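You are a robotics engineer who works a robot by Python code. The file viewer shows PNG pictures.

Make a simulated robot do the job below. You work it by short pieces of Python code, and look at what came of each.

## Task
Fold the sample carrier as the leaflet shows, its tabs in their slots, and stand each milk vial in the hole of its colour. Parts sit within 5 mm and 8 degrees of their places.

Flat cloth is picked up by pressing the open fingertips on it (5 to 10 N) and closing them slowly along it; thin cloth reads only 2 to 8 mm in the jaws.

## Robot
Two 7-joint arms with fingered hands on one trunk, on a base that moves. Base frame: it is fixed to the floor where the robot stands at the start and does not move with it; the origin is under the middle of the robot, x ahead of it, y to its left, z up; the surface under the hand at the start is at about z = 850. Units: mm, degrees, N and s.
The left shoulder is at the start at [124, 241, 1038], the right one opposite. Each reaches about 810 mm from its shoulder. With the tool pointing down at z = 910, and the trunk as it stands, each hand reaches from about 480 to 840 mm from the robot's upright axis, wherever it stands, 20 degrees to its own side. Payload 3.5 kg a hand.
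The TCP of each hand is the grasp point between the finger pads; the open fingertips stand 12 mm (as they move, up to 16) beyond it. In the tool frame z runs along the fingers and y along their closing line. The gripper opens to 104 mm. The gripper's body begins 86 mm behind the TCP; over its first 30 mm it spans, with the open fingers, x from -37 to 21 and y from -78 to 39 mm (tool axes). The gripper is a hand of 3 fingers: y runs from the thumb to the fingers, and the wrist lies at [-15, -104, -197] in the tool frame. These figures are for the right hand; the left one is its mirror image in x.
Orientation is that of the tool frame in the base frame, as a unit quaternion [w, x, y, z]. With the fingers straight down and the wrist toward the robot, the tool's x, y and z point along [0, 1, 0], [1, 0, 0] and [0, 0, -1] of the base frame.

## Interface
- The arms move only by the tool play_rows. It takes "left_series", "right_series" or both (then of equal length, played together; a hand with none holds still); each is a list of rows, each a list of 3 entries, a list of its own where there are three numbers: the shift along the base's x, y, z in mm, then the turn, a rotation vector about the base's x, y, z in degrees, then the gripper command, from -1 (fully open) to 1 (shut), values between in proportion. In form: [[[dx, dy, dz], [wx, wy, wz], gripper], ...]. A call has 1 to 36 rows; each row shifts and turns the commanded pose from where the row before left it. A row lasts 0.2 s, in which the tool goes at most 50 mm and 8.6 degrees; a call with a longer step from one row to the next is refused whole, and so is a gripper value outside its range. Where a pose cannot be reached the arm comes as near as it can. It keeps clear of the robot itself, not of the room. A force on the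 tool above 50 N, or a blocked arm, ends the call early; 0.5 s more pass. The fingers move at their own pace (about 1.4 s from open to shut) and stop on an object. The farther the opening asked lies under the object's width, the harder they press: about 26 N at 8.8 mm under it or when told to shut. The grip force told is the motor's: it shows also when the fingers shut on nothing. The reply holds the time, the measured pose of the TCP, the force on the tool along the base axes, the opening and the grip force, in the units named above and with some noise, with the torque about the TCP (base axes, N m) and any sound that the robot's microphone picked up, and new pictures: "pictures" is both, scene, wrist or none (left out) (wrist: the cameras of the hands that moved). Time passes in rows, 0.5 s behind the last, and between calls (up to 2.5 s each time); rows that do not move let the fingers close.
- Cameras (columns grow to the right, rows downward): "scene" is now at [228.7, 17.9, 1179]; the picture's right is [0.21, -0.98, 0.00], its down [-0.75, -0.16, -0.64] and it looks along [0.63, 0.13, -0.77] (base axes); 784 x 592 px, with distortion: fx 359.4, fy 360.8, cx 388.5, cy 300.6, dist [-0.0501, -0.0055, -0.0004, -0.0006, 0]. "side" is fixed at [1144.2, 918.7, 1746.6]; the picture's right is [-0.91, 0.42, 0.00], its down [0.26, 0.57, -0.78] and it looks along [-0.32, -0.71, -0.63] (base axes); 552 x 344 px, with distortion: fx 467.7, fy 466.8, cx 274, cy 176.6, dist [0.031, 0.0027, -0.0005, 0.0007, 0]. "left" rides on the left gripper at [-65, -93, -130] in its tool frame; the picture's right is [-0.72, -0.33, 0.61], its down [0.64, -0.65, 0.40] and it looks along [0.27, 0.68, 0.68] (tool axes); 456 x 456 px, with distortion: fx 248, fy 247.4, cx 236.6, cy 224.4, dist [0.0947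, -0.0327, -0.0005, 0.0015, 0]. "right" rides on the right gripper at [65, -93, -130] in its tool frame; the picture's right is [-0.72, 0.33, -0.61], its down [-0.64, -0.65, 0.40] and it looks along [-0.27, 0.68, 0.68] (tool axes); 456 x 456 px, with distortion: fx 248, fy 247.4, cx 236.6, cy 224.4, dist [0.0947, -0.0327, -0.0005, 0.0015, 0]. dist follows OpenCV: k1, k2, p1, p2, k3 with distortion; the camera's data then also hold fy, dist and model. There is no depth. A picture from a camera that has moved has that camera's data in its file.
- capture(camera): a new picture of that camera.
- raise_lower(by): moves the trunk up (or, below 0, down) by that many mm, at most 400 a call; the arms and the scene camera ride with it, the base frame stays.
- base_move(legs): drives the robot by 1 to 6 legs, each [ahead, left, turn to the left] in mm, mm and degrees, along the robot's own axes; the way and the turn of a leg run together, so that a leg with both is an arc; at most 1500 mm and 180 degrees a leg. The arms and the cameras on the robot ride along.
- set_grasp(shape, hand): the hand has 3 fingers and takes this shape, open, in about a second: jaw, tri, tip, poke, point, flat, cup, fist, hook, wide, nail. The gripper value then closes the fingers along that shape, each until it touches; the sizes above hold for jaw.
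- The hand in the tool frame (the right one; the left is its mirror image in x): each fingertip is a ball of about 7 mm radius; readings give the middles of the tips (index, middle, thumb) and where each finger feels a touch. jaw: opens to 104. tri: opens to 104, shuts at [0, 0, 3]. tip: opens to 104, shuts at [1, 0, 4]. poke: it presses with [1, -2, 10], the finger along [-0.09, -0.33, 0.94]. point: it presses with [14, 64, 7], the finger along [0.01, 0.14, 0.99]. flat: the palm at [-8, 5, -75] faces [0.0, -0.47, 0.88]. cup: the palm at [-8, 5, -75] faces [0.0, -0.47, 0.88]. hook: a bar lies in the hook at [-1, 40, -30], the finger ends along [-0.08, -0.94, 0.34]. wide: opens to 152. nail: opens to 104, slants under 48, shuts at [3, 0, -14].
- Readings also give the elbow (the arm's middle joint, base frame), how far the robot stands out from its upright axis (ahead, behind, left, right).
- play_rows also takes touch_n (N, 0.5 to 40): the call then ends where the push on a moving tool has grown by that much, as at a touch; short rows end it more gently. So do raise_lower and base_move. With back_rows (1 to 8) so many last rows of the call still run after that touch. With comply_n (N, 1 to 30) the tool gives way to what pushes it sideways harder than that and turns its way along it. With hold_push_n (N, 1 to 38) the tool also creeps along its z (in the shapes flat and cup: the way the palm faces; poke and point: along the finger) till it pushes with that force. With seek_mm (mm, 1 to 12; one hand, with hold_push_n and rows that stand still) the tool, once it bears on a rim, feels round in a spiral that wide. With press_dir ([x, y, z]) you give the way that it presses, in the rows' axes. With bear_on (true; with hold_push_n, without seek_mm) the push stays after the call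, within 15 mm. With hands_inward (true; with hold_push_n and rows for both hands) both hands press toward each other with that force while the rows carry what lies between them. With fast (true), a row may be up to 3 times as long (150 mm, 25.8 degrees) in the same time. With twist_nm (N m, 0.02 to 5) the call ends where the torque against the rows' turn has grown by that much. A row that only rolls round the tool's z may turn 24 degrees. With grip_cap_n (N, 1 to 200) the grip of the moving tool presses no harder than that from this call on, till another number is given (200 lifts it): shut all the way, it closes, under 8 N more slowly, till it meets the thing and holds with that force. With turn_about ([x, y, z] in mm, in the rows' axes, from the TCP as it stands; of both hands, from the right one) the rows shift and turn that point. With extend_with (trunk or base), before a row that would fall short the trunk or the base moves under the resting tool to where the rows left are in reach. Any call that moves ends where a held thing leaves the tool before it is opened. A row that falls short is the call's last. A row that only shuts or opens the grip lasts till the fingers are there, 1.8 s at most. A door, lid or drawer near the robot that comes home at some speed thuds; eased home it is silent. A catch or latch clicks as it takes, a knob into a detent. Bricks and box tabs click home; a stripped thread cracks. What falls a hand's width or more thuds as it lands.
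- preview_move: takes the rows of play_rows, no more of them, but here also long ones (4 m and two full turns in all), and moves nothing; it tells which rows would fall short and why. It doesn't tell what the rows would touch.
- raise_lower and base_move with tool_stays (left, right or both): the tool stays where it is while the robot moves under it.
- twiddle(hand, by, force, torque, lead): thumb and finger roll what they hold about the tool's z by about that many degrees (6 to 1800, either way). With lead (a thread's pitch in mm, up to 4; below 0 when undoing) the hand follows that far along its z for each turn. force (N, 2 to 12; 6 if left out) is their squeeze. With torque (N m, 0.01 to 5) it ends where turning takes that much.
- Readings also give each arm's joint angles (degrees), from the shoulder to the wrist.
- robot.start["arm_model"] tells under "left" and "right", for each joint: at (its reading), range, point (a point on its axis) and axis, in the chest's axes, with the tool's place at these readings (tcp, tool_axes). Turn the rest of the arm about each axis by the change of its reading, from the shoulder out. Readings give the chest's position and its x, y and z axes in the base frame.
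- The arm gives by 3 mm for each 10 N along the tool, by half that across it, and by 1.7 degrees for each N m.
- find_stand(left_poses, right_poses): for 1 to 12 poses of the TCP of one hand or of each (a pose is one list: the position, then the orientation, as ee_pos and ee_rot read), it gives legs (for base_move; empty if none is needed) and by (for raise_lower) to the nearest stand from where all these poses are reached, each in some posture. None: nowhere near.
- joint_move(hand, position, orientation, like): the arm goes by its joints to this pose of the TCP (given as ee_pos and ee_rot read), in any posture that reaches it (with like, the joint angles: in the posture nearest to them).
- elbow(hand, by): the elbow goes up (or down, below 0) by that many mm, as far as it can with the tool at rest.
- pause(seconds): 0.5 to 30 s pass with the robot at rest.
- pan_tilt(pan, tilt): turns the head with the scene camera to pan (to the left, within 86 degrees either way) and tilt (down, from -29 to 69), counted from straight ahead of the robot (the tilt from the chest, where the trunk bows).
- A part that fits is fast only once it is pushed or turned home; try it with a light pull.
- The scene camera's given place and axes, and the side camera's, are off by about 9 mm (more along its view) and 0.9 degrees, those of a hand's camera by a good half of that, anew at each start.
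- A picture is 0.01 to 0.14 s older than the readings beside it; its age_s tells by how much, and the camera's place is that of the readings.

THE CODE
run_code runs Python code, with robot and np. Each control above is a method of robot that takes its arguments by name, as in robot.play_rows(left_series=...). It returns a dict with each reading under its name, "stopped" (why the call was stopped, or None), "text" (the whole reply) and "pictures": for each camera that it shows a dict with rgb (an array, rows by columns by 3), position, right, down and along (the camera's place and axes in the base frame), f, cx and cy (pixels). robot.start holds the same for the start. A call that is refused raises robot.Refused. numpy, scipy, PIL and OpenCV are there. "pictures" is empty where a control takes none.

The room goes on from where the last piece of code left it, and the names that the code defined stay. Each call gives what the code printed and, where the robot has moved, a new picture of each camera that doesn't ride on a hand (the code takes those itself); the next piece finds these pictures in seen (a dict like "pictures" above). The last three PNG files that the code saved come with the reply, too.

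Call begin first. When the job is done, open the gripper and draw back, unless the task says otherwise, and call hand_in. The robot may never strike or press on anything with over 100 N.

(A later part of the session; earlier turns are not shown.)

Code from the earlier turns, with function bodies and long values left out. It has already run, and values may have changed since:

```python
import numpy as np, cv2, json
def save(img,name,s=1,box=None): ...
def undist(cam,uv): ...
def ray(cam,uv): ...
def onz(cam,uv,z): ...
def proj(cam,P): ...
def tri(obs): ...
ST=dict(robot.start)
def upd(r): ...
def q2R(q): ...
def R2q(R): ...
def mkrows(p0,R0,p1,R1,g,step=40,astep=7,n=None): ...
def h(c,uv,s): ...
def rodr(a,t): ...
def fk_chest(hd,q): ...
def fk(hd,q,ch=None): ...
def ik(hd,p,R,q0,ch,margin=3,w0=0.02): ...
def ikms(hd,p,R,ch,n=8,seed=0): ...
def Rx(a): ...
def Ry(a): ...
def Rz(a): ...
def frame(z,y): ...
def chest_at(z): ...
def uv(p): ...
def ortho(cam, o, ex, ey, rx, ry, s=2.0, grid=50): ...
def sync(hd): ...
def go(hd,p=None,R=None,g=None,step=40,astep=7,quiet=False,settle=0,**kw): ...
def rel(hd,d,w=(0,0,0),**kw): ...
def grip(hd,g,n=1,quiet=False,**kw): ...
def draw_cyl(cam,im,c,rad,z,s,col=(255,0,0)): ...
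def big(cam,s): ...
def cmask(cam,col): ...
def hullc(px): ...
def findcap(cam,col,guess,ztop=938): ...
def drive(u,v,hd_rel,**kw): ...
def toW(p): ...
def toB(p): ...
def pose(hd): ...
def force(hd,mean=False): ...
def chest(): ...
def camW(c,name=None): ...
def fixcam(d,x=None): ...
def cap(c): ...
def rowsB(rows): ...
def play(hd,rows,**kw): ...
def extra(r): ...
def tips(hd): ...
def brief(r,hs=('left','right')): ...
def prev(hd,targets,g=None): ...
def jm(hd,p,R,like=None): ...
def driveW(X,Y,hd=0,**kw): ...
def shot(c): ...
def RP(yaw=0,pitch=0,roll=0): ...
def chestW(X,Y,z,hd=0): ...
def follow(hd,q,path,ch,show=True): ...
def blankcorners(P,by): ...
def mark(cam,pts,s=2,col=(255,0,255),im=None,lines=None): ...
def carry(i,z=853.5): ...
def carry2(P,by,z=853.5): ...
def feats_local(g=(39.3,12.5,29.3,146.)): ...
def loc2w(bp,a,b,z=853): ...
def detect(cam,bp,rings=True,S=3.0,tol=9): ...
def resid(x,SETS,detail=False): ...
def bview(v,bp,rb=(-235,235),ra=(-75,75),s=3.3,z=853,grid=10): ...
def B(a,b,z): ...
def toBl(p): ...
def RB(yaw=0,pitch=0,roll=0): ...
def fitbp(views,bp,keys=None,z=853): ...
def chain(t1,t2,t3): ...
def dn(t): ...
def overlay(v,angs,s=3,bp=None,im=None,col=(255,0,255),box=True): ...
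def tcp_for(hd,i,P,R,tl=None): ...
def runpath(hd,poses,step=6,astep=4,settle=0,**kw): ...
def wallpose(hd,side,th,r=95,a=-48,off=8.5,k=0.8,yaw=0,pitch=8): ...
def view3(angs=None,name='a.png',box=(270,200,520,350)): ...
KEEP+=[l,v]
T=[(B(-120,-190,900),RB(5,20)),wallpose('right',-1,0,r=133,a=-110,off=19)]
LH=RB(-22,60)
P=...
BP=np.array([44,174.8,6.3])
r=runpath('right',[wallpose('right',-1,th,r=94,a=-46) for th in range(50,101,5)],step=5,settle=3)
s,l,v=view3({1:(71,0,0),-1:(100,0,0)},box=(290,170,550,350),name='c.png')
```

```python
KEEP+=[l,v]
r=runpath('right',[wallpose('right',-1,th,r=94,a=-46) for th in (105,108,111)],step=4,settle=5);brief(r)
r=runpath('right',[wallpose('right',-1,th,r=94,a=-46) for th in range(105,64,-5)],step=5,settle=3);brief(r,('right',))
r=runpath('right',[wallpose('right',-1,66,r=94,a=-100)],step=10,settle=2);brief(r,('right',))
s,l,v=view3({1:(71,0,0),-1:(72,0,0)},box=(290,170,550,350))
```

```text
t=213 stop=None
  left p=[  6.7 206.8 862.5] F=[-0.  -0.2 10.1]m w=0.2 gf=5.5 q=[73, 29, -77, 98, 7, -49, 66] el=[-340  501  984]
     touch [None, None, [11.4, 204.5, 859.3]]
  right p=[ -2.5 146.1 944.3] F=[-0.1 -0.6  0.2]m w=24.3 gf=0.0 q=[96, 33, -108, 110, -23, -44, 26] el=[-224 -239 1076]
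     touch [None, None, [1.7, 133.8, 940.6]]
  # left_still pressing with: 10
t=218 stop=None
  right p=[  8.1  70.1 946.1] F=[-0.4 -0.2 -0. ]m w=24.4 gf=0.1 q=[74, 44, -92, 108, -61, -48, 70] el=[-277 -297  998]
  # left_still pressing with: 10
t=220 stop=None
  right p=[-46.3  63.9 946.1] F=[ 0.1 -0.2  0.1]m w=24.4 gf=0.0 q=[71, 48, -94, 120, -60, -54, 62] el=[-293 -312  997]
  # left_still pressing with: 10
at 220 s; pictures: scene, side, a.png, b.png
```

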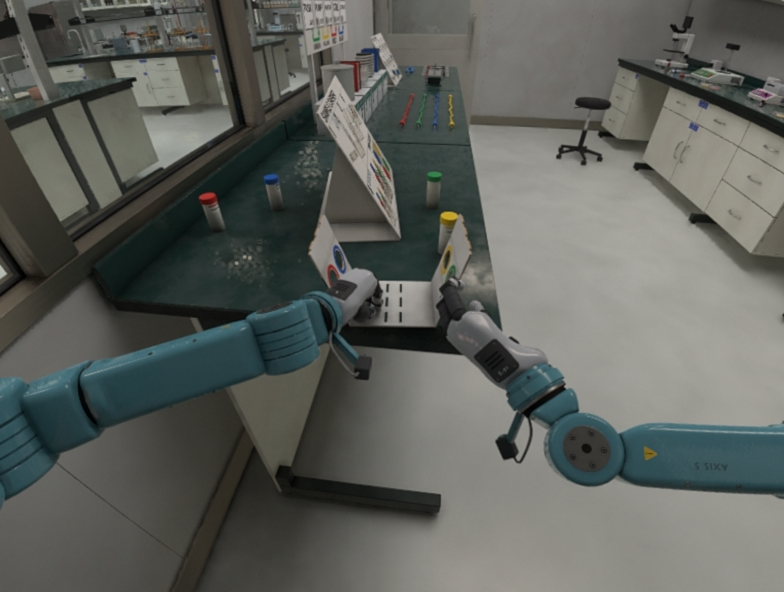

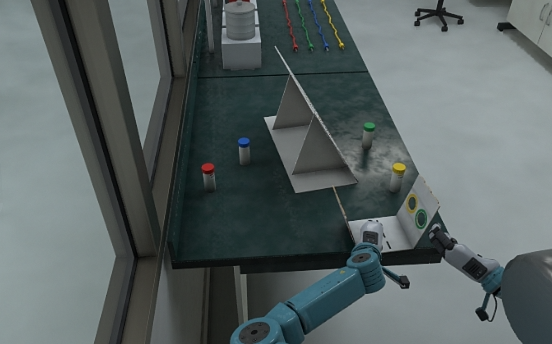

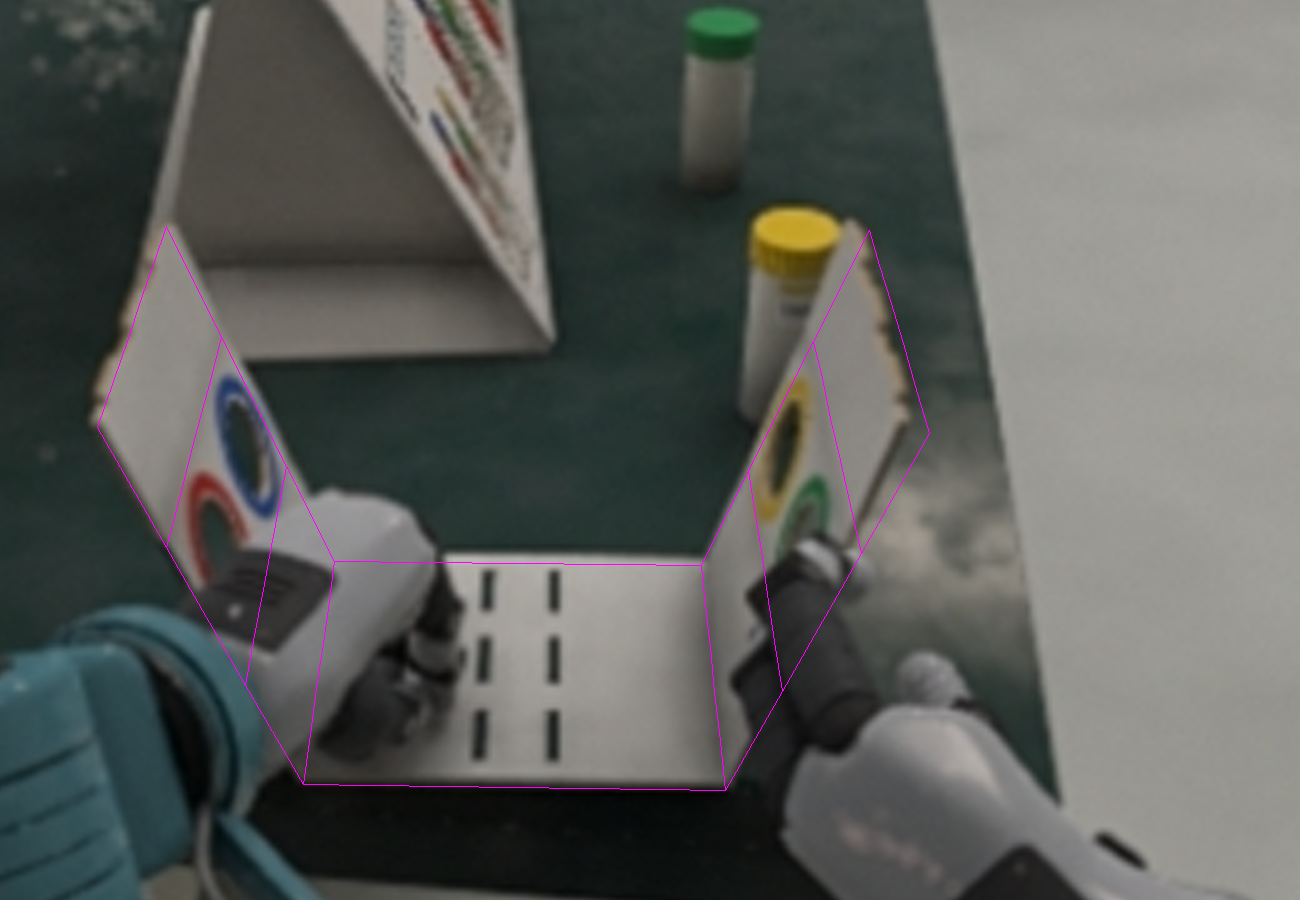

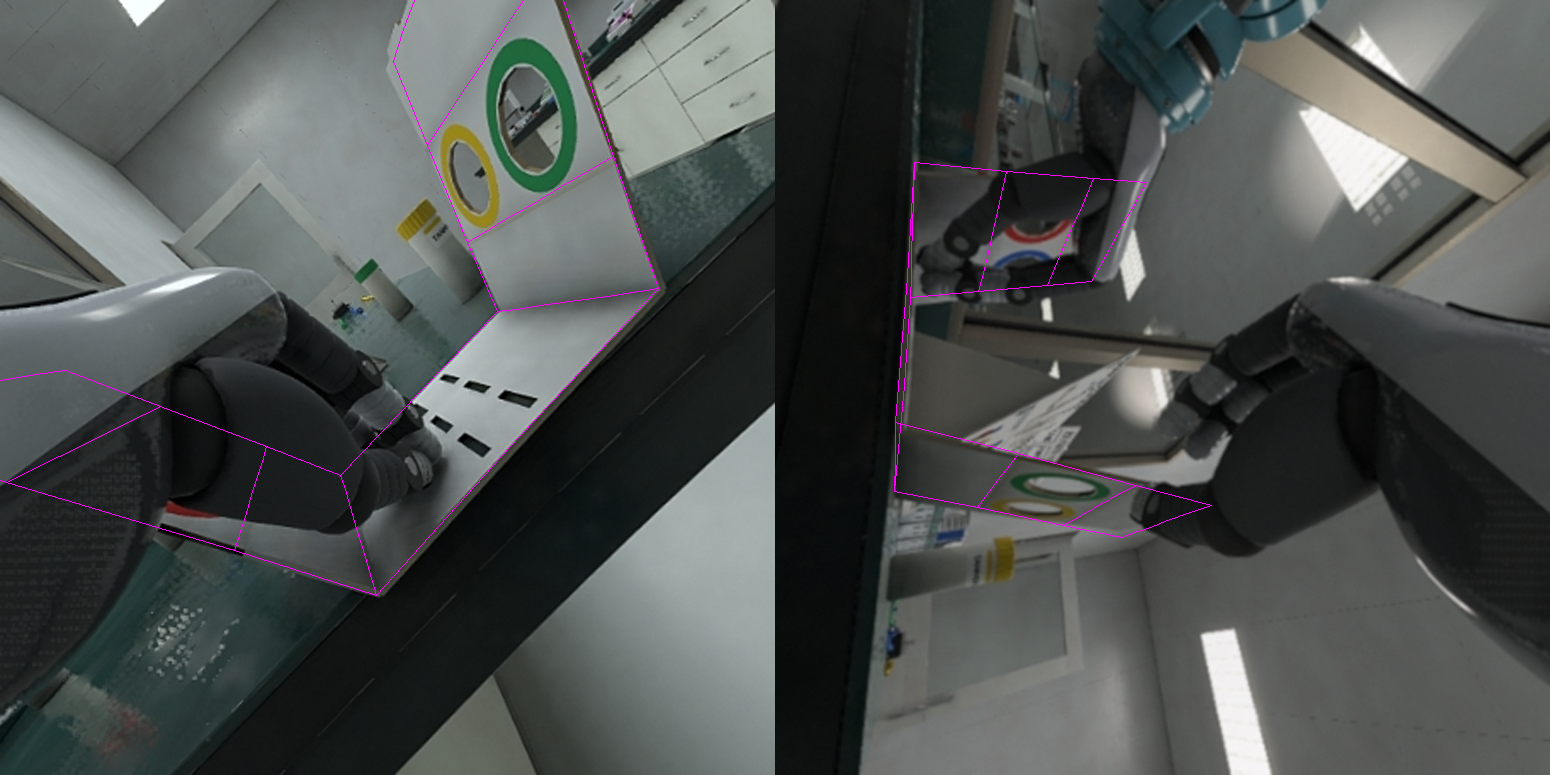

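```python
def handcaps(hd,p,R,w):
    m=1 if hd=='right' else -1;y=max(w,0)/2+7
    C=[((0,-y,3),(0,-y-10,-18),8.5),((0,-y-10,-18),(0,-0.5*y-35,-48),10),((0,-0.5*y-35,-48),(0,-52,-92),19),
       ((6,y,4),(8,0.6*y+25,-36),8.5),((8,0.6*y+25,-36),(10,24,-86),10),((-11,y,4),(-12,0.6*y+25,-36),8.5),((-12,0.6*y+25,-36),(-14,24,-86),10),
       ((8,15,-95),(2,-45,-135),17),((-17,15,-95),(-22,-45,-135),17),((-15,-75,-160),(-15,-104,-197),38),((70,-103,-140),(69,-102,-139),27),((70,-103,-140),(5,-85,-175),9)]
    return [(p+R@(np.array(a)*[m,1,1]),p+R@(np.array(b)*[m,1,1]),r_) for a,b,r_ in C]
def capdist(C1,C2):
    t=np.linspace(0,1,7)[:,None];best=(1e9,)
    for i,(a,b,r1) in enumerate(C1):
        P=a+(b-a)*t
        for j,(c,d,r2) in enumerate(C2):
            Q=c+(d-c)*t;dd=np.linalg.norm(P[:,None]-Q[None],axis=2).min()-r1-r2
            if dd<best[0]: best=(round(float(dd),1),i,j)
    return best
def other(hd): return 'left' if hd=='right' else 'right'
def clear(hd,p,R,w): 
    o=other(hd);return capdist(handcaps(hd,np.array(p),R,w),handcaps(o,*pose(o),ST[o+'_gripper_width']))
def forkpose(hd,side,Hp,phi,t3,d,a=-50,yaw=0,pitch=8,offT=9,offF=9,tl=None):
    # thumb inside the panel (direction phi, ending in hinge Hp) d below the hinge; index outside the next panel, bent by t3
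    tl=np.array(ST[hd+'_fingertips']) if tl is None else tl
    dW,nW=dn(phi);dF,nF=dn(phi+t3);T=np.array(Hp)-d*dW+offT*nW
    def mk(rho):
        R=RB(-yaw*side,pitch,side*rho);p=B(a,side*T[0],T[1])-R@tl[2];return p,R
    def loc(p,R,i):
        q=toBl(p+R@tl[i]);return np.array([side*q[1],q[2]])-Hp,q[0]
    rs=np.arange(phi+t3-90-110,phi+t3-90+1,0.5)[::-1];sol_=None
    vals=[-(loc(*mk(rh),0)[0]@nF)-offF for rh in rs]
    k=int(np.argmax(vals));rs2=np.arange(rs[k],rs[k]-130,-0.5)
    for rh in rs2:
        if -(loc(*mk(rh),0)[0]@nF)-offF<0: sol_=rh;break
    p,R=mk(sol_);i0,ai=loc(p,R,0);i1,am=loc(p,R,1)
    return p,R,dict(rho=sol_,r=round(i0@dF,1),mid=(round(i1@dF,1),round(-i1@nF,1)),ai=round(ai,1),mx=round(max(vals),1))
r=grip('right',0.68);print(ST['right_fingertips'])
H3=chain(73,2,0)[2];print(H3)
for yaw in(0,15,25):
  print('yaw',yaw)
  for t3,d in((0,6),(20,6),(40,7),(60,9),(80,13),(100,18),(115,23),(127,28)):
    p,R,inf=forkpose('right',-1,H3,75,t3,d,yaw=yaw);print(t3,d,inf,clear('right',p,R,17))
```

```text
t=221 stop=None
  right p=[-46.   64.  946.3] F=[ 0.2  0.  -0.1]m w=16.4 gf=0.1 q=[71, 48, -94, 120, -60, -54, 62] el=[-293 -312  997]
  # left_still pressing with: 10
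[[5.7, 14.8, 4.1], [-11.1, 16.0, 3.8], [-0.2, -15.8, 3.1]]
[ 97.7 950.4]
yaw 0
0 6 {'rho': np.float64(-171.0), 'r': np.float64(-31.4), 'mid': (np.float64(-39.3), np.float64(-6.1)), 'ai': np.float64(-53.1), 'mx': np.float64(13.2)} (65.0, 8, 10)
20 6 {'rho': np.float64(-147.5), 'r': np.float64(-26.9), 'mid': (np.float64(-35.6), np.float64(-5.5)), 'ai': np.float64(-52.2), 'mx': np.float64(11.6)} (43.1, 9, 10)
40 7 {'rho': np.float64(-125.5), 'r': np.float64(-23.3), 'mid': (np.float64(-32.5), np.float64(-5.2)), 'ai': np.float64(-50.8), 'mx': np.float64(10.7)} (19.5, 9, 10)
60 9 {'rho': np.float64(-103.0), 'r': np.float64(-19.6), 'mid': (np.float64(-29.4), np.float64(-4.6)), 'ai': np.float64(-49.2), 'mx': np.float64(9.6)} (-3.6, 9, 10)
80 13 {'rho': np.float64(-77.0), 'r': np.float64(-14.0), 'mid': (np.float64(-25.2), np.float64(-3.4)), 'ai': np.float64(-47.3), 'mx': np.float64(7.4)} (-11.9, 9, 10)
100 18 {'rho': np.float64(-51.0), 'r': np.float64(-6.0), 'mid': (np.float64(-18.5), np.float64(-2.1)), 'ai': np.float64(-45.7), 'mx': np.float64(5.6)} (-25.7, 10, 10)
115 23 {'rho': np.float64(-33.0), 'r': np.float64(1.4), 'mid': (np.float64(-11.7), np.float64(-1.5)), 'ai': np.float64(-45.0), 'mx': np.float64(4.7)} (-35.1, 10, 10)
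127 28 {'rho': np.float64(-21.5), 'r': np.float64(7.4), 'mid': (np.float64(-5.6), np.float64(-1.7)), 'ai': np.float64(-44.7), 'mx': np.float64(4.8)} (-11.0, 10, 10)
yaw 15
0 6 {'rho': np.float64(-172.0), 'r': np.float64(-31.6), 'mid': (np.float64(-39.0), np.float64(-5.5)), 'ai': np.float64(-50.4), 'mx': np.float64(12.2)} (92.9, 5, 4)
20 6 {'rho': np.float64(-147.0), 'r': np.float64(-26.7), 'mid': (np.float64(-35.6), np.float64(-4.5)), 'ai': np.float64(-46.5), 'mx': np.float64(10.3)} (74.2, 9, 10)
40 7 {'rho': np.float64(-123.5), 'r': np.float64(-22.3), 'mid': (np.float64(-32.3), np.float64(-3.9)), 'ai': np.float64(-43.2), 'mx': np.float64(9.1)} (52.7, 9, 10)
60 9 {'rho': np.float64(-100.5), 'r': np.float64(-17.7), 'mid': (np.float64(-28.6), np.float64(-3.6)), 'ai': np.float64(-40.9), 'mx': np.float64(8.3)} (38.5, 9, 10)
80 13 {'rho': np.float64(-75.0), 'r': np.float64(-11.6), 'mid': (np.float64(-23.7), np.float64(-2.9)), 'ai': np.float64(-40.0), 'mx': np.float64(6.7)} (35.7, 10, 10)
100 18 {'rho': np.float64(-50.5), 'r': np.float64(-3.9), 'mid': (np.float64(-16.7), np.float64(-2.0)), 'ai': np.float64(-40.7), 'mx': np.float64(5.4)} (-5.2, 10, 10)
115 23 {'rho': np.float64(-34.0), 'r': np.float64(2.6), 'mid': (np.float64(-10.2), np.float64(-1.7)), 'ai': np.float64(-42.0), 'mx': np.float64(4.9)} (-3.9, 10, 10)
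127 28 {'rho': np.float64(-23.5), 'r': np.float64(8.0), 'mid': (np.float64(-4.4), np.float64(-2.1)), 'ai': np.float64(-43.2), 'mx': np.float64(5.2)} (12.4, 10, 10)
yaw 25
0 6 {'rho': np.float64(-171.5), 'r': np.float64(-31.5), 'mid': (np.float64(-38.7), np.float64(-4.2)), 'ai': np.float64(-48.4), 'mx': np.float64(10.6)} (94.2, 5, 4)
20 6 {'rho': np.float64(-144.5), 'r': np.float64(-25.8), 'mid': (np.float64(-35.3), np.float64(-3.0)), 'ai': np.float64(-42.3), 'mx': np.float64(8.2)} (95.8, 9, 10)
40 7 {'rho': np.float64(-119.0), 'r': np.float64(-19.8), 'mid': (np.float64(-31.2), np.float64(-2.3)), 'ai': np.float64(-37.8), 'mx': np.float64(7.2)} (76.4, 9, 10)
60 9 {'rho': np.float64(-96.0), 'r': np.float64(-14.4), 'mid': (np.float64(-26.6), np.float64(-2.4)), 'ai': np.float64(-35.6), 'mx': np.float64(6.9)} (68.3, 9, 10)
80 13 {'rho': np.float64(-72.0), 'r': np.float64(-8.4), 'mid': (np.float64(-21.0), np.float64(-2.2)), 'ai': np.float64(-35.7), 'mx': np.float64(6.0)} (50.0, 10, 10)
100 18 {'rho': np.float64(-50.0), 'r': np.float64(-1.8), 'mid': (np.float64(-14.3), np.float64(-1.9)), 'ai': np.float64(-37.7), 'mx': np.float64(5.3)} (23.7, 10, 10)
115 23 {'rho': np.float64(-35.0), 'r': np.float64(3.7), 'mid': (np.float64(-8.3), np.float64(-1.9)), 'ai': np.float64(-40.1), 'mx': np.float64(5.0)} (26.1, 10, 10)
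127 28 {'rho': np.float64(-25.0), 'r': np.float64(8.5), 'mid': (np.float64(-2.9), np.float64(-2.1)), 'ai': np.float64(-42.1), 'mx': np.float64(5.2)} (37.7, 10, 10)
at 221 s; pictures: scene, side
```

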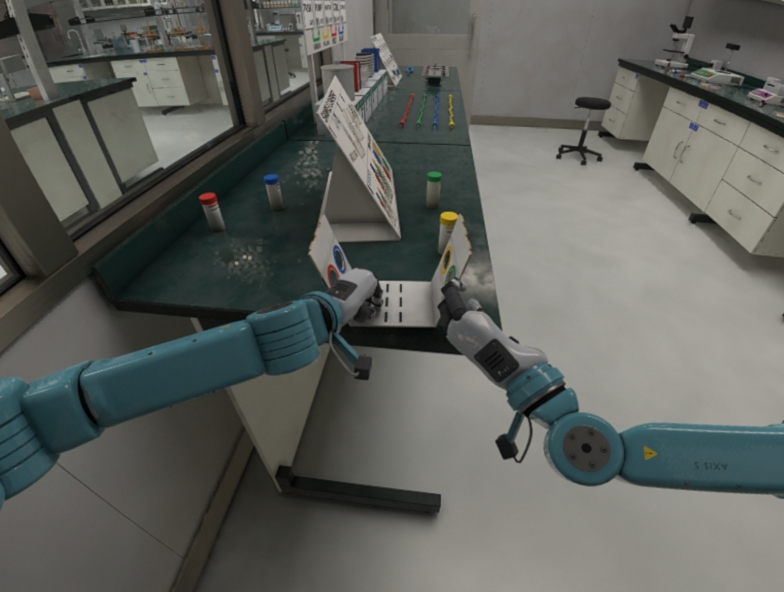

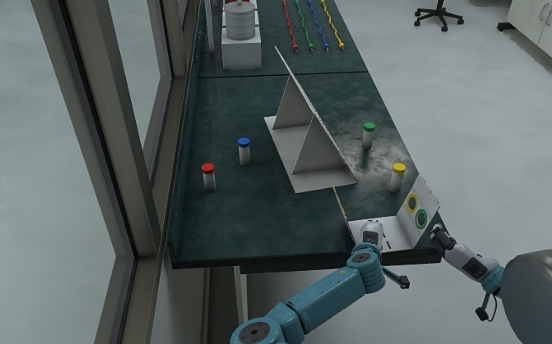

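```python
def tipsfor(hd,w):
    m=1 if hd=='right' else -1;y=w/2+7.2
    return np.array([[6*m,y,4.0],[-11*m,y+0.3,3.8],[0,-y-0.3,3.0]])
def forkpose(hd,side,Hp,phi,t3,d,w,a=-50,yaw=0,pitch=8,offT=9,offF=9):
    tl=tipsfor(hd,w)
    dW,nW=dn(phi);dF,nF=dn(phi+t3);T=np.array(Hp)-d*dW+offT*nW
    def mk(rho):
        R=RB(-yaw*side,pitch,side*rho);p=B(a,side*T[0],T[1])-R@tl[2];return p,R
    def loc(p,R,i):
        q=toBl(p+R@tl[i]);return np.array([side*q[1],q[2]])-Hp,q[0]
    rs=np.arange(phi+t3-180-40,phi+t3-180+100,0.5)
    vals=np.array([-(loc(*mk(rh),0)[0]@nF)-offF for rh in rs])
    k=int(np.argmax(vals));j=k
    while j<len(rs)-1 and vals[j]>0: j+=1
    p,R=mk(rs[j]);i0,ai=loc(p,R,0);i1,am=loc(p,R,1)
    return p,R,'rho %.0f r %.0f mid(%.0f,%.0f) ai %.0f mx %.0f thumb-flap %.0f'%(rs[j],i0@dF,i1@dF,-i1@nF,ai,vals[k],(T-Hp)@nF)
PA=[(-8,7,24,26),(0,7,24,26),(15,7,24,26),(30,8,24,26),(45,10,24,26),(45,8,12,26),(60,10,12,26),(75,13,12,25),(90,16,12,22),(105,20,12,18),(115,23,12,15),(125,26,12,12)]
for t3,d,w,yaw in PA:
    p,R,inf=forkpose('right',-1,H3,75,t3,d,w,yaw=yaw);print(t3,d,w,inf,clear('right',p,R,w))
```

```text
-8 7 24 rho -65 r 22 mid(11,22) ai -32 mx 19 thumb-flap 8 (50.2, 10, 10)
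0 7 24 rho -59 r 23 mid(12,21) ai -33 mx 18 thumb-flap 9 (43.0, 10, 10)
15 7 24 rho -47 r 26 mid(14,20) ai -35 mx 15 thumb-flap 11 (34.1, 10, 10)
30 8 24 rho -34 r 28 mid(16,20) ai -37 mx 14 thumb-flap 12 (34.5, 10, 10)
45 10 24 rho -20 r 30 mid(18,19) ai -41 mx 12 thumb-flap 13 (47.1, 10, 10)
45 8 12 rho -44 r 15 mid(-1,14) ai -40 mx 3 thumb-flap 12 (28.9, 10, 10)
60 10 12 rho -31 r 17 mid(1,13) ai -42 mx 2 thumb-flap 13 (33.9, 10, 10)
75 13 12 rho -20 r 17 mid(2,12) ai -44 mx 2 thumb-flap 15 (43.1, 10, 10)
90 16 12 rho -8 r 20 mid(4,11) ai -46 mx 1 thumb-flap 16 (55.7, 10, 10)
105 20 12 rho 3 r 22 mid(6,10) ai -48 mx 1 thumb-flap 17 (67.3, 10, 10)
115 23 12 rho 14 r 26 mid(10,10) ai -49 mx 1 thumb-flap 17 (81.3, 10, 10)
125 26 12 rho 30 r 33 mid(17,12) ai -50 mx 2 thumb-flap 16 (77.6, 3, 4)
at 221 s; pictures: none, as the robot has not moved
```

```python
PA1=[(0,7,24,26),(15,7,24,26),(30,8,24,26),(45,9,24,26),(60,11,24,24),(75,13,24,22)]
PA2=[(85,15,15,21),(95,18,15,19),(105,21,15,17),(115,24,15,15),(122,27,15,13)]
def gfor(w): return 1-w/52.0
def fp(hd,side,H,phi,lst,**kw):
    out=[]
    for t3,d,w,yaw in lst:
        p,R,inf=forkpose(hd,side,H,phi,t3,d,w,yaw=yaw,**kw);out.append((p,R,gfor(w)))
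        if VERB: print(t3,d,w,inf,clear(hd,p,R,w))
    return out
VERB=True
F1=fp('right',-1,H3,75,PA1);F2=fp('right',-1,H3,75,PA2)
pre=[forkpose('right',-1,H3,75,0,7,24,a=a,yaw=26,offT=13,offF=13)[:2] for a in(-105,-50)]
mid=(B(-110,-115,955),RB(26,8,0))
seq=[mid]+pre
for p,R in seq: print(clear('right',p,R,24))
t=prev('right',seq+[x[:2] for x in F1+F2])
follow('right',np.array(ST['right_joint angles']),seq+[x[:2] for x in F1+F2],chest())
```

```text
0 7 24 rho -59 r 23 mid(12,21) ai -33 mx 18 thumb-flap 9 (43.0, 10, 10)
15 7 24 rho -47 r 26 mid(14,20) ai -35 mx 15 thumb-flap 11 (34.1, 10, 10)
30 8 24 rho -34 r 28 mid(16,20) ai -37 mx 14 thumb-flap 12 (34.5, 10, 10)
45 9 24 rho -18 r 32 mid(20,19) ai -42 mx 13 thumb-flap 13 (49.0, 10, 10)
60 11 24 rho -4 r 34 mid(22,20) ai -46 mx 13 thumb-flap 14 (65.5, 10, 10)
75 13 24 rho 12 r 37 mid(25,20) ai -50 mx 13 thumb-flap 15 (87.9, 10, 10)
85 15 15 rho 1 r 25 mid(10,15) ai -48 mx 4 thumb-flap 16 (68.6, 10, 10)
95 18 15 rho 7 r 26 mid(11,14) ai -48 mx 3 thumb-flap 17 (75.6, 10, 10)
105 21 15 rho 14 r 28 mid(13,13) ai -49 mx 3 thumb-flap 18 (85.9, 10, 10)
115 24 15 rho 25 r 32 mid(17,14) ai -50 mx 3 thumb-flap 18 (79.8, 3, 4)
122 27 15 rho 32 r 36 mid(20,14) ai -51 mx 3 thumb-flap 18 (75.6, 3, 4)
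(119.9, 10, 10)
(77.2, 2, 10)
(63.2, 10, 10)
every row is in reach
    [50, 48, -74, 111, -89, -53, 132] e 0 0 el [-340. -322.  945.]
    [38, 23, -56, 119, -51, -77, 143] e 0 0 el [-358. -215.  864.]
    [43, 21, -54, 108, -47, -71, 146] e 0 0 el [-332. -200.  877.]
    [45, 26, -58, 106, -56, -66, 143] e 0 0 el [-327. -223.  888.]
    [47, 29, -62, 104, -62, -63, 141] e 0 0 el [-323. -236.  897.]
    [49, 32, -65, 102, -69, -59, 139] e 0 0 el [-318. -249.  908.]
    [53, 35, -69, 101, -78, -54, 137] e 0 0 el [-312. -264.  923.]
    [55, 37, -72, 99, -84, -51, 132] e 0 0 el [-306. -272.  934.]
    [58, 40, -75, 99, -89, -46, 125] e 0 0 el [-301. -281.  947.]
    [55, 36, -73, 99, -85, -52, 127] e 0 0 el [-307. -268.  930.]
    [55, 37, -74, 99, -86, -51, 123] e 0 0 el [-306. -269.  932.]
    [56, 37, -75, 99, -87, -49, 117] e 0 0 el [-304. -272.  936.]
    [58, 39, -76, 99, -87, -45, 109] e 0 0 el [-301. -277.  944.]
    [59, 39, -77, 100, -86, -42, 102] e 0 0 el [-300. -279.  947.]
at 221 s; pictures: scene, side
```

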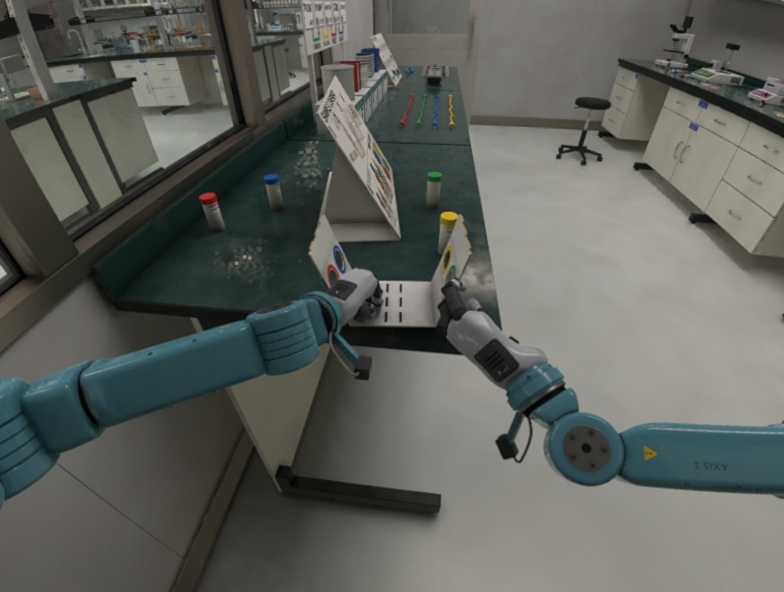

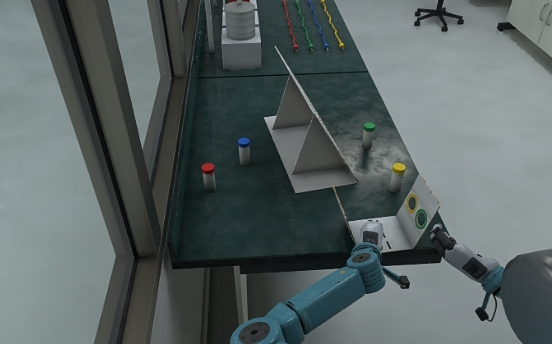

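```python
def settle_to(hd,p,R,**kw):
    r=go(hd,p,R,settle=3,quiet=True,**kw)
    if r['stopped']: brief(r,(hd,));return r
    pm,Rm=pose(hd)
    if np.linalg.norm(pm-p)>1.6:
        sync(hd);r=go(hd,p,R,settle=2,quiet=True)
    brief(r,(hd,));return r
r=go('right',*mid,g=gfor(24))
r=settle_to('right',*pre[0])
r=settle_to('right',*forkpose('right',-1,H3,75,0,7,24,a=-85,yaw=26,offT=13,offF=13)[:2],step=10)
print([toBl(t) for t in tips('right')])
s,l,v=view3({1:(71,0,0),-1:(73,2,0)},box=(290,170,550,350))
```

```text
t=223 stop=None
  right p=[-52.4  49.4 955. ] F=[ 0.4 -0.6  0. ] w=23.8 gf=0.1 q=[62, 49, -88, 111, -84, -60, 133] el=[-315 -322  972]
  # left_still pressing with: 10
t=226 stop=None
  right p=[-43.   64.3 951.3] F=[0.3 0.2 0.1]m w=23.8 gf=0.0 q=[48, 28, -67, 119, -46, -85, 150] el=[-320 -233  894]
  # left_still pressing with: 10
t=228 stop=None
  right p=[-23.5  64.1 952.3] F=[ 0.2 -0.2  0.5]m w=23.8 gf=0.1 q=[50, 28, -67, 115, -44, -84, 152] el=[-308 -228  902]
  # left_still pressing with: 10
[array([ -67.2, -115.1,  962.2]), array([ -67.9, -120.2,  945.8]), array([-85.7, -84.2, 946.9])]
at 228 s; pictures: scene, side, a.png, b.png
```

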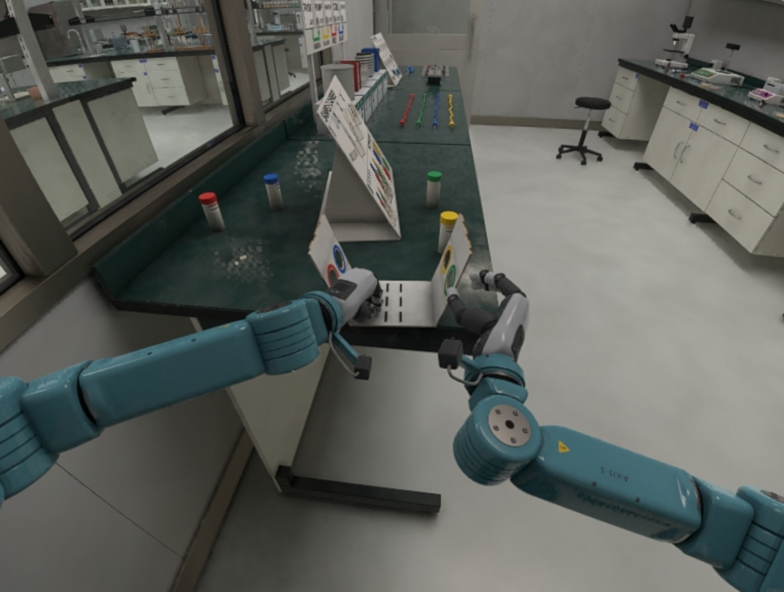

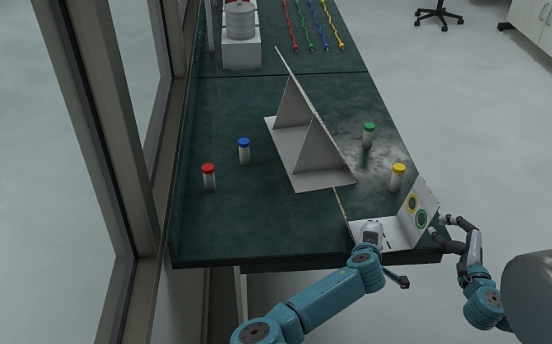

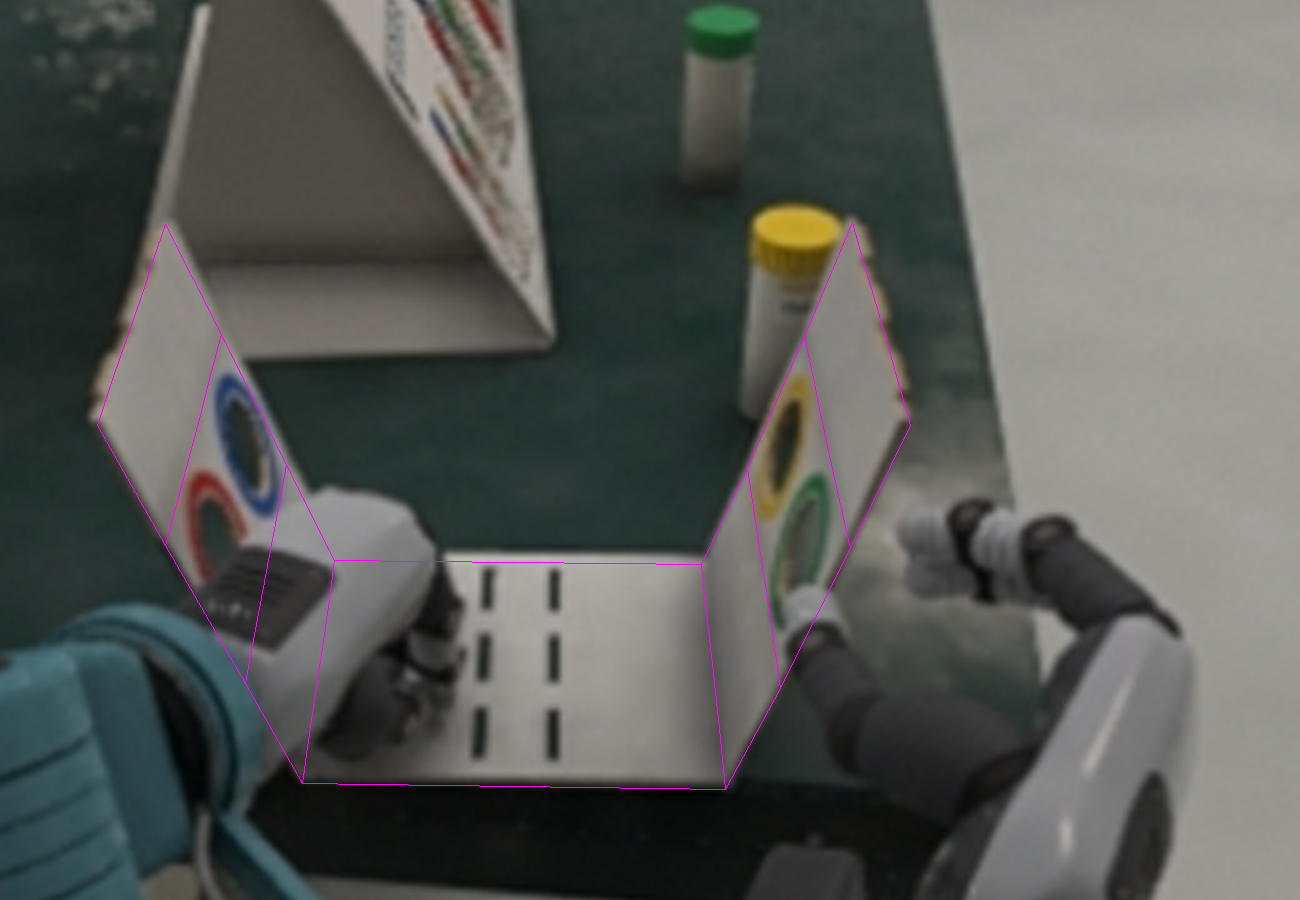

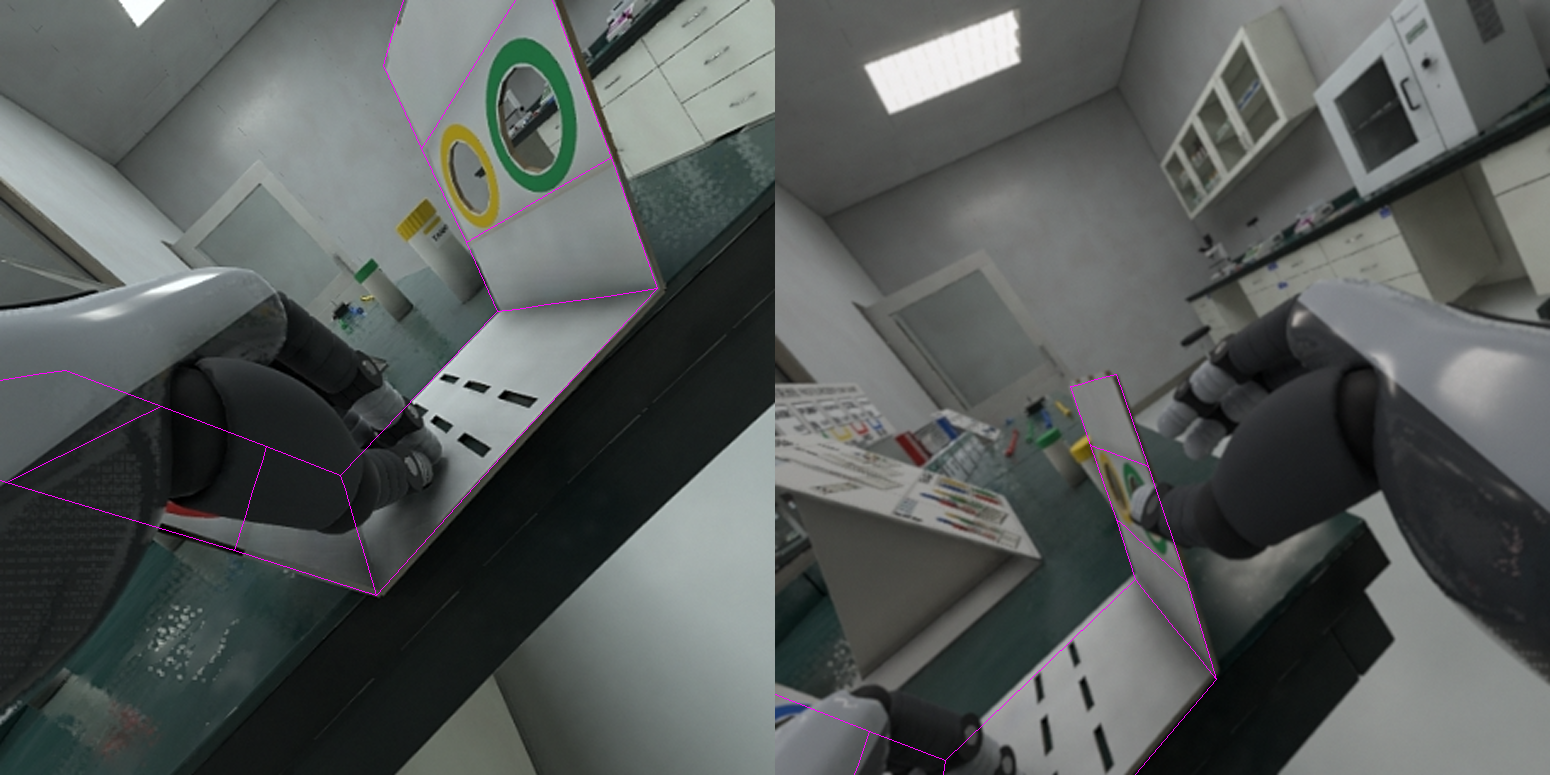

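```python
VERB=False
kw=dict(offT=8,offF=10.5)
F1=fp('right',-1,H3,75,PA1,**kw);F2=fp('right',-1,H3,75,PA2,**kw)
r=go('right',*forkpose('right',-1,H3,75,0,7,24,a=-50,yaw=26,offT=12,offF=14)[:2],step=8)
r=runpath('right',F1[:4],step=3,astep=3,settle=3);brief(r)
s,l,v=view3({1:(71,0,0),-1:(73,2,45)},box=(290,170,550,350))
```

```text
t=229 stop=None
  right p=[ 11.3  68.1 951.8] F=[ 0.2 -0.2 -0.5] w=23.8 gf=0.0 q=[53, 26, -66, 108, -42, -79, 154] el=[-299 -220  910]
  # left_still pressing with: 10
t=234 stop=None
  left p=[  6.9 206.8 862.5] F=[ 0.4 -0.9 10.2]m w=0.2 gf=5.2 q=[73, 29, -77, 98, 7, -48, 66] el=[-339  493  984]
     touch [None, [16.6, 216.0, 857.1], [12.1, 204.3, 859.0]]
  right p=[  8.2  75.5 961.4] F=[-0.2  1.7 -0.6]m w=24.4 gf=0.0 q=[62, 37, -82, 101, -71, -64, 140] el=[-288 -266  950]
     touch [[15.2, 83.8, 977.5], None, [0.9, 73.3, 939.2]]
  # left_still pressing with: 10
at 234 s; pictures: scene, side, a.png, b.png
```

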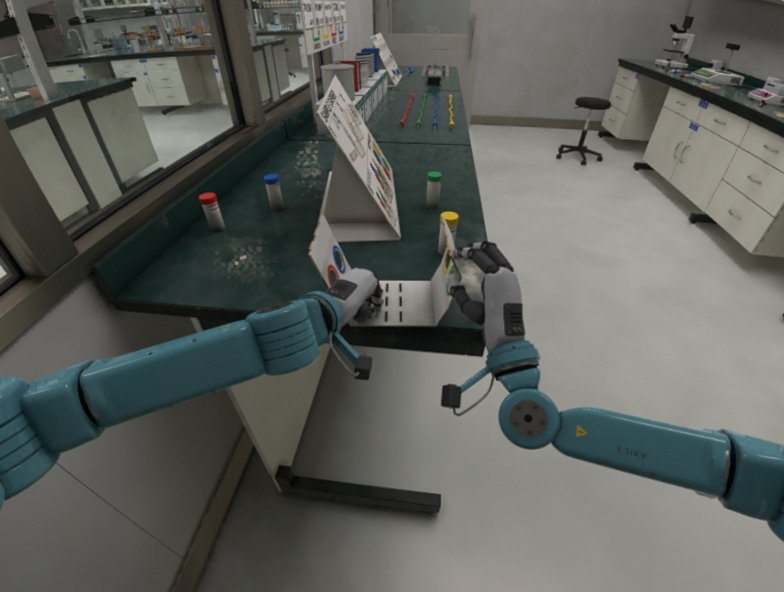

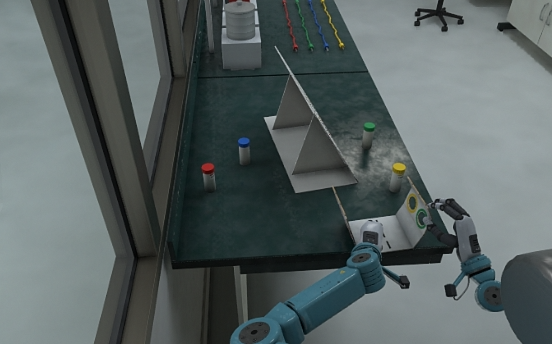

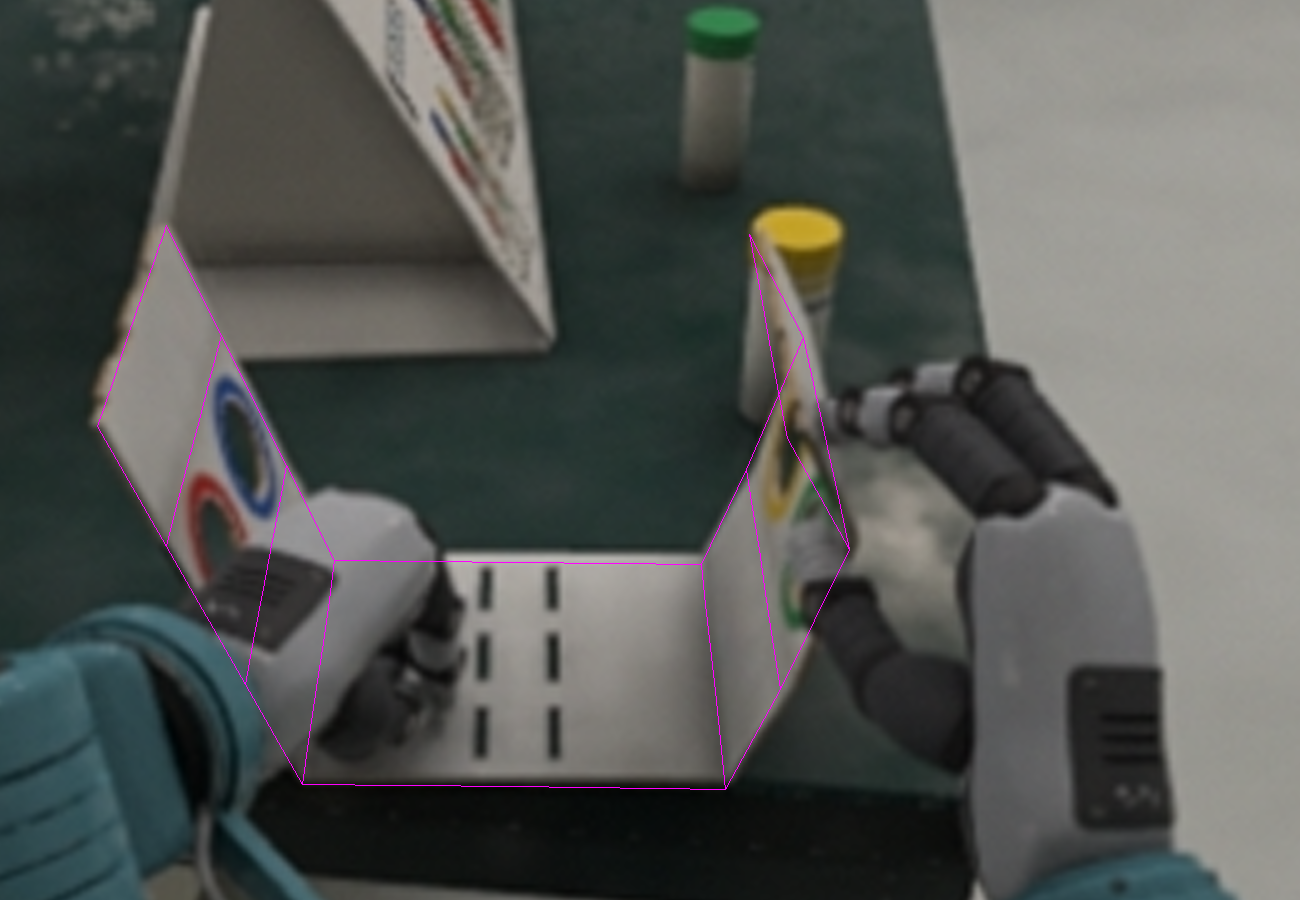

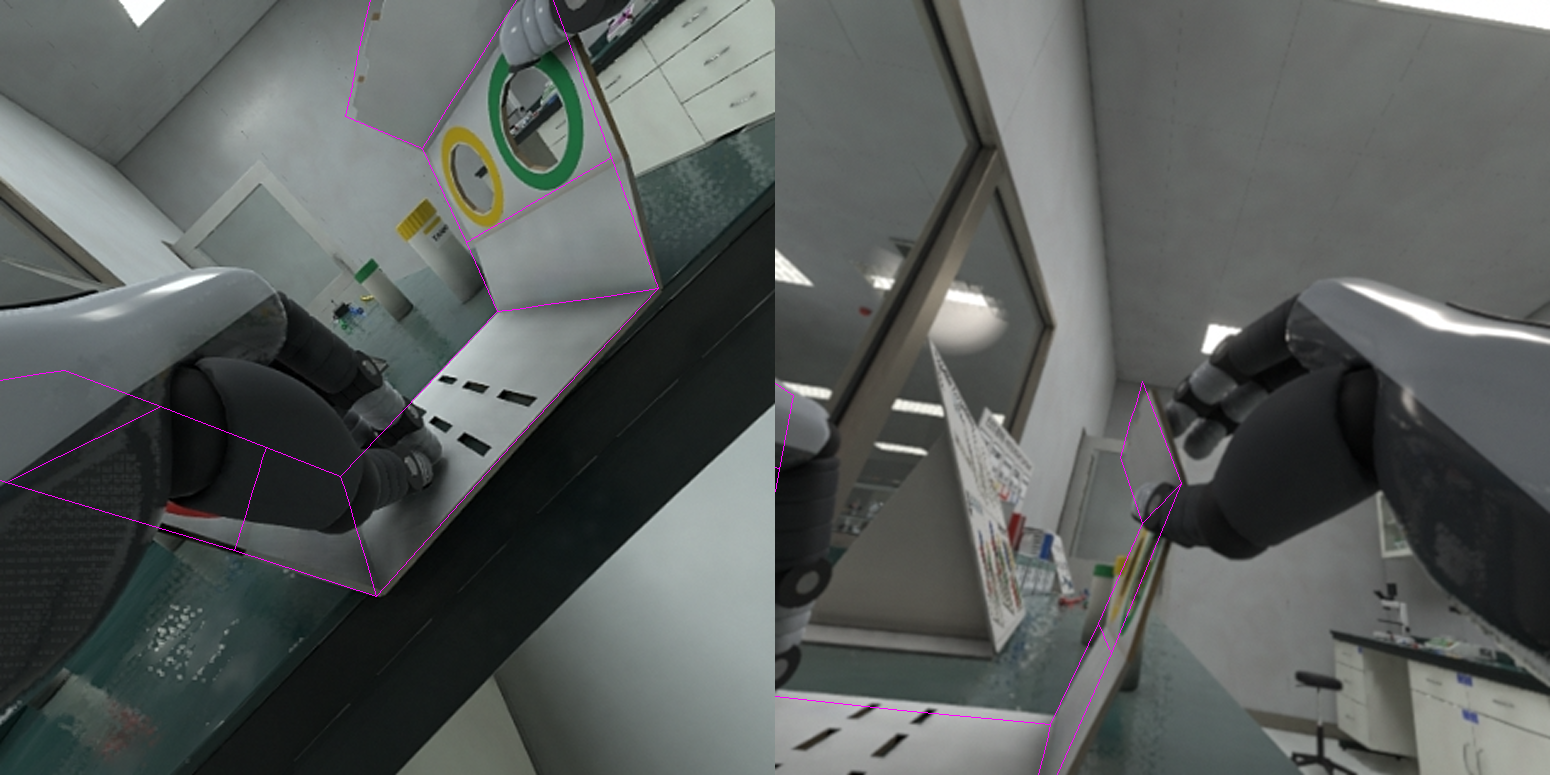

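```python
r=runpath('right',F1[4:],step=3,astep=3,settle=1);brief(r,('right',))
r=runpath('right',F2[:2],step=3,astep=3,settle=3);brief(r)
s,l,v=view3({1:(71,0,0),-1:(73,2,95)},box=(290,170,550,350))
```

```text
t=237 stop=None
  right p=[  2.9  83.5 959.3] F=[-0.4  0.7  0.6] w=23.3 gf=0.1 q=[68, 41, -88, 99, -82, -55, 127] el=[-281 -286  976]
     touch [[3.9, 96.3, 970.9], None, [2.4, 70.5, 937.2]]
  # left_still pressing with: 10
t=239 stop=stopped in row 9 (right hand): the held thing left the tool; the commanded pose is now the measured one
  left p=[  6.8 206.9 862.5] F=[0.4 0.1 9.8]m w=0.2 gf=4.8 q=[73, 29, -77, 98, 7, -48, 66] el=[-344  496  983]
     touch [None, [16.4, 215.9, 857.2], None]
  right p=[  2.9  82.3 950.6] F=[-1.3 -0.1  2.7]m w=13.9 gf=0.0 q=[64, 37, -86, 99, -77, -63, 127] el=[-285 -265  956]
     touch [[6.8, 92.6, 962.2], None, [0.6, 75.0, 930.7]]
  # left_still pressing with: 10
at 239 s; pictures: scene, side, a.png, b.png
```

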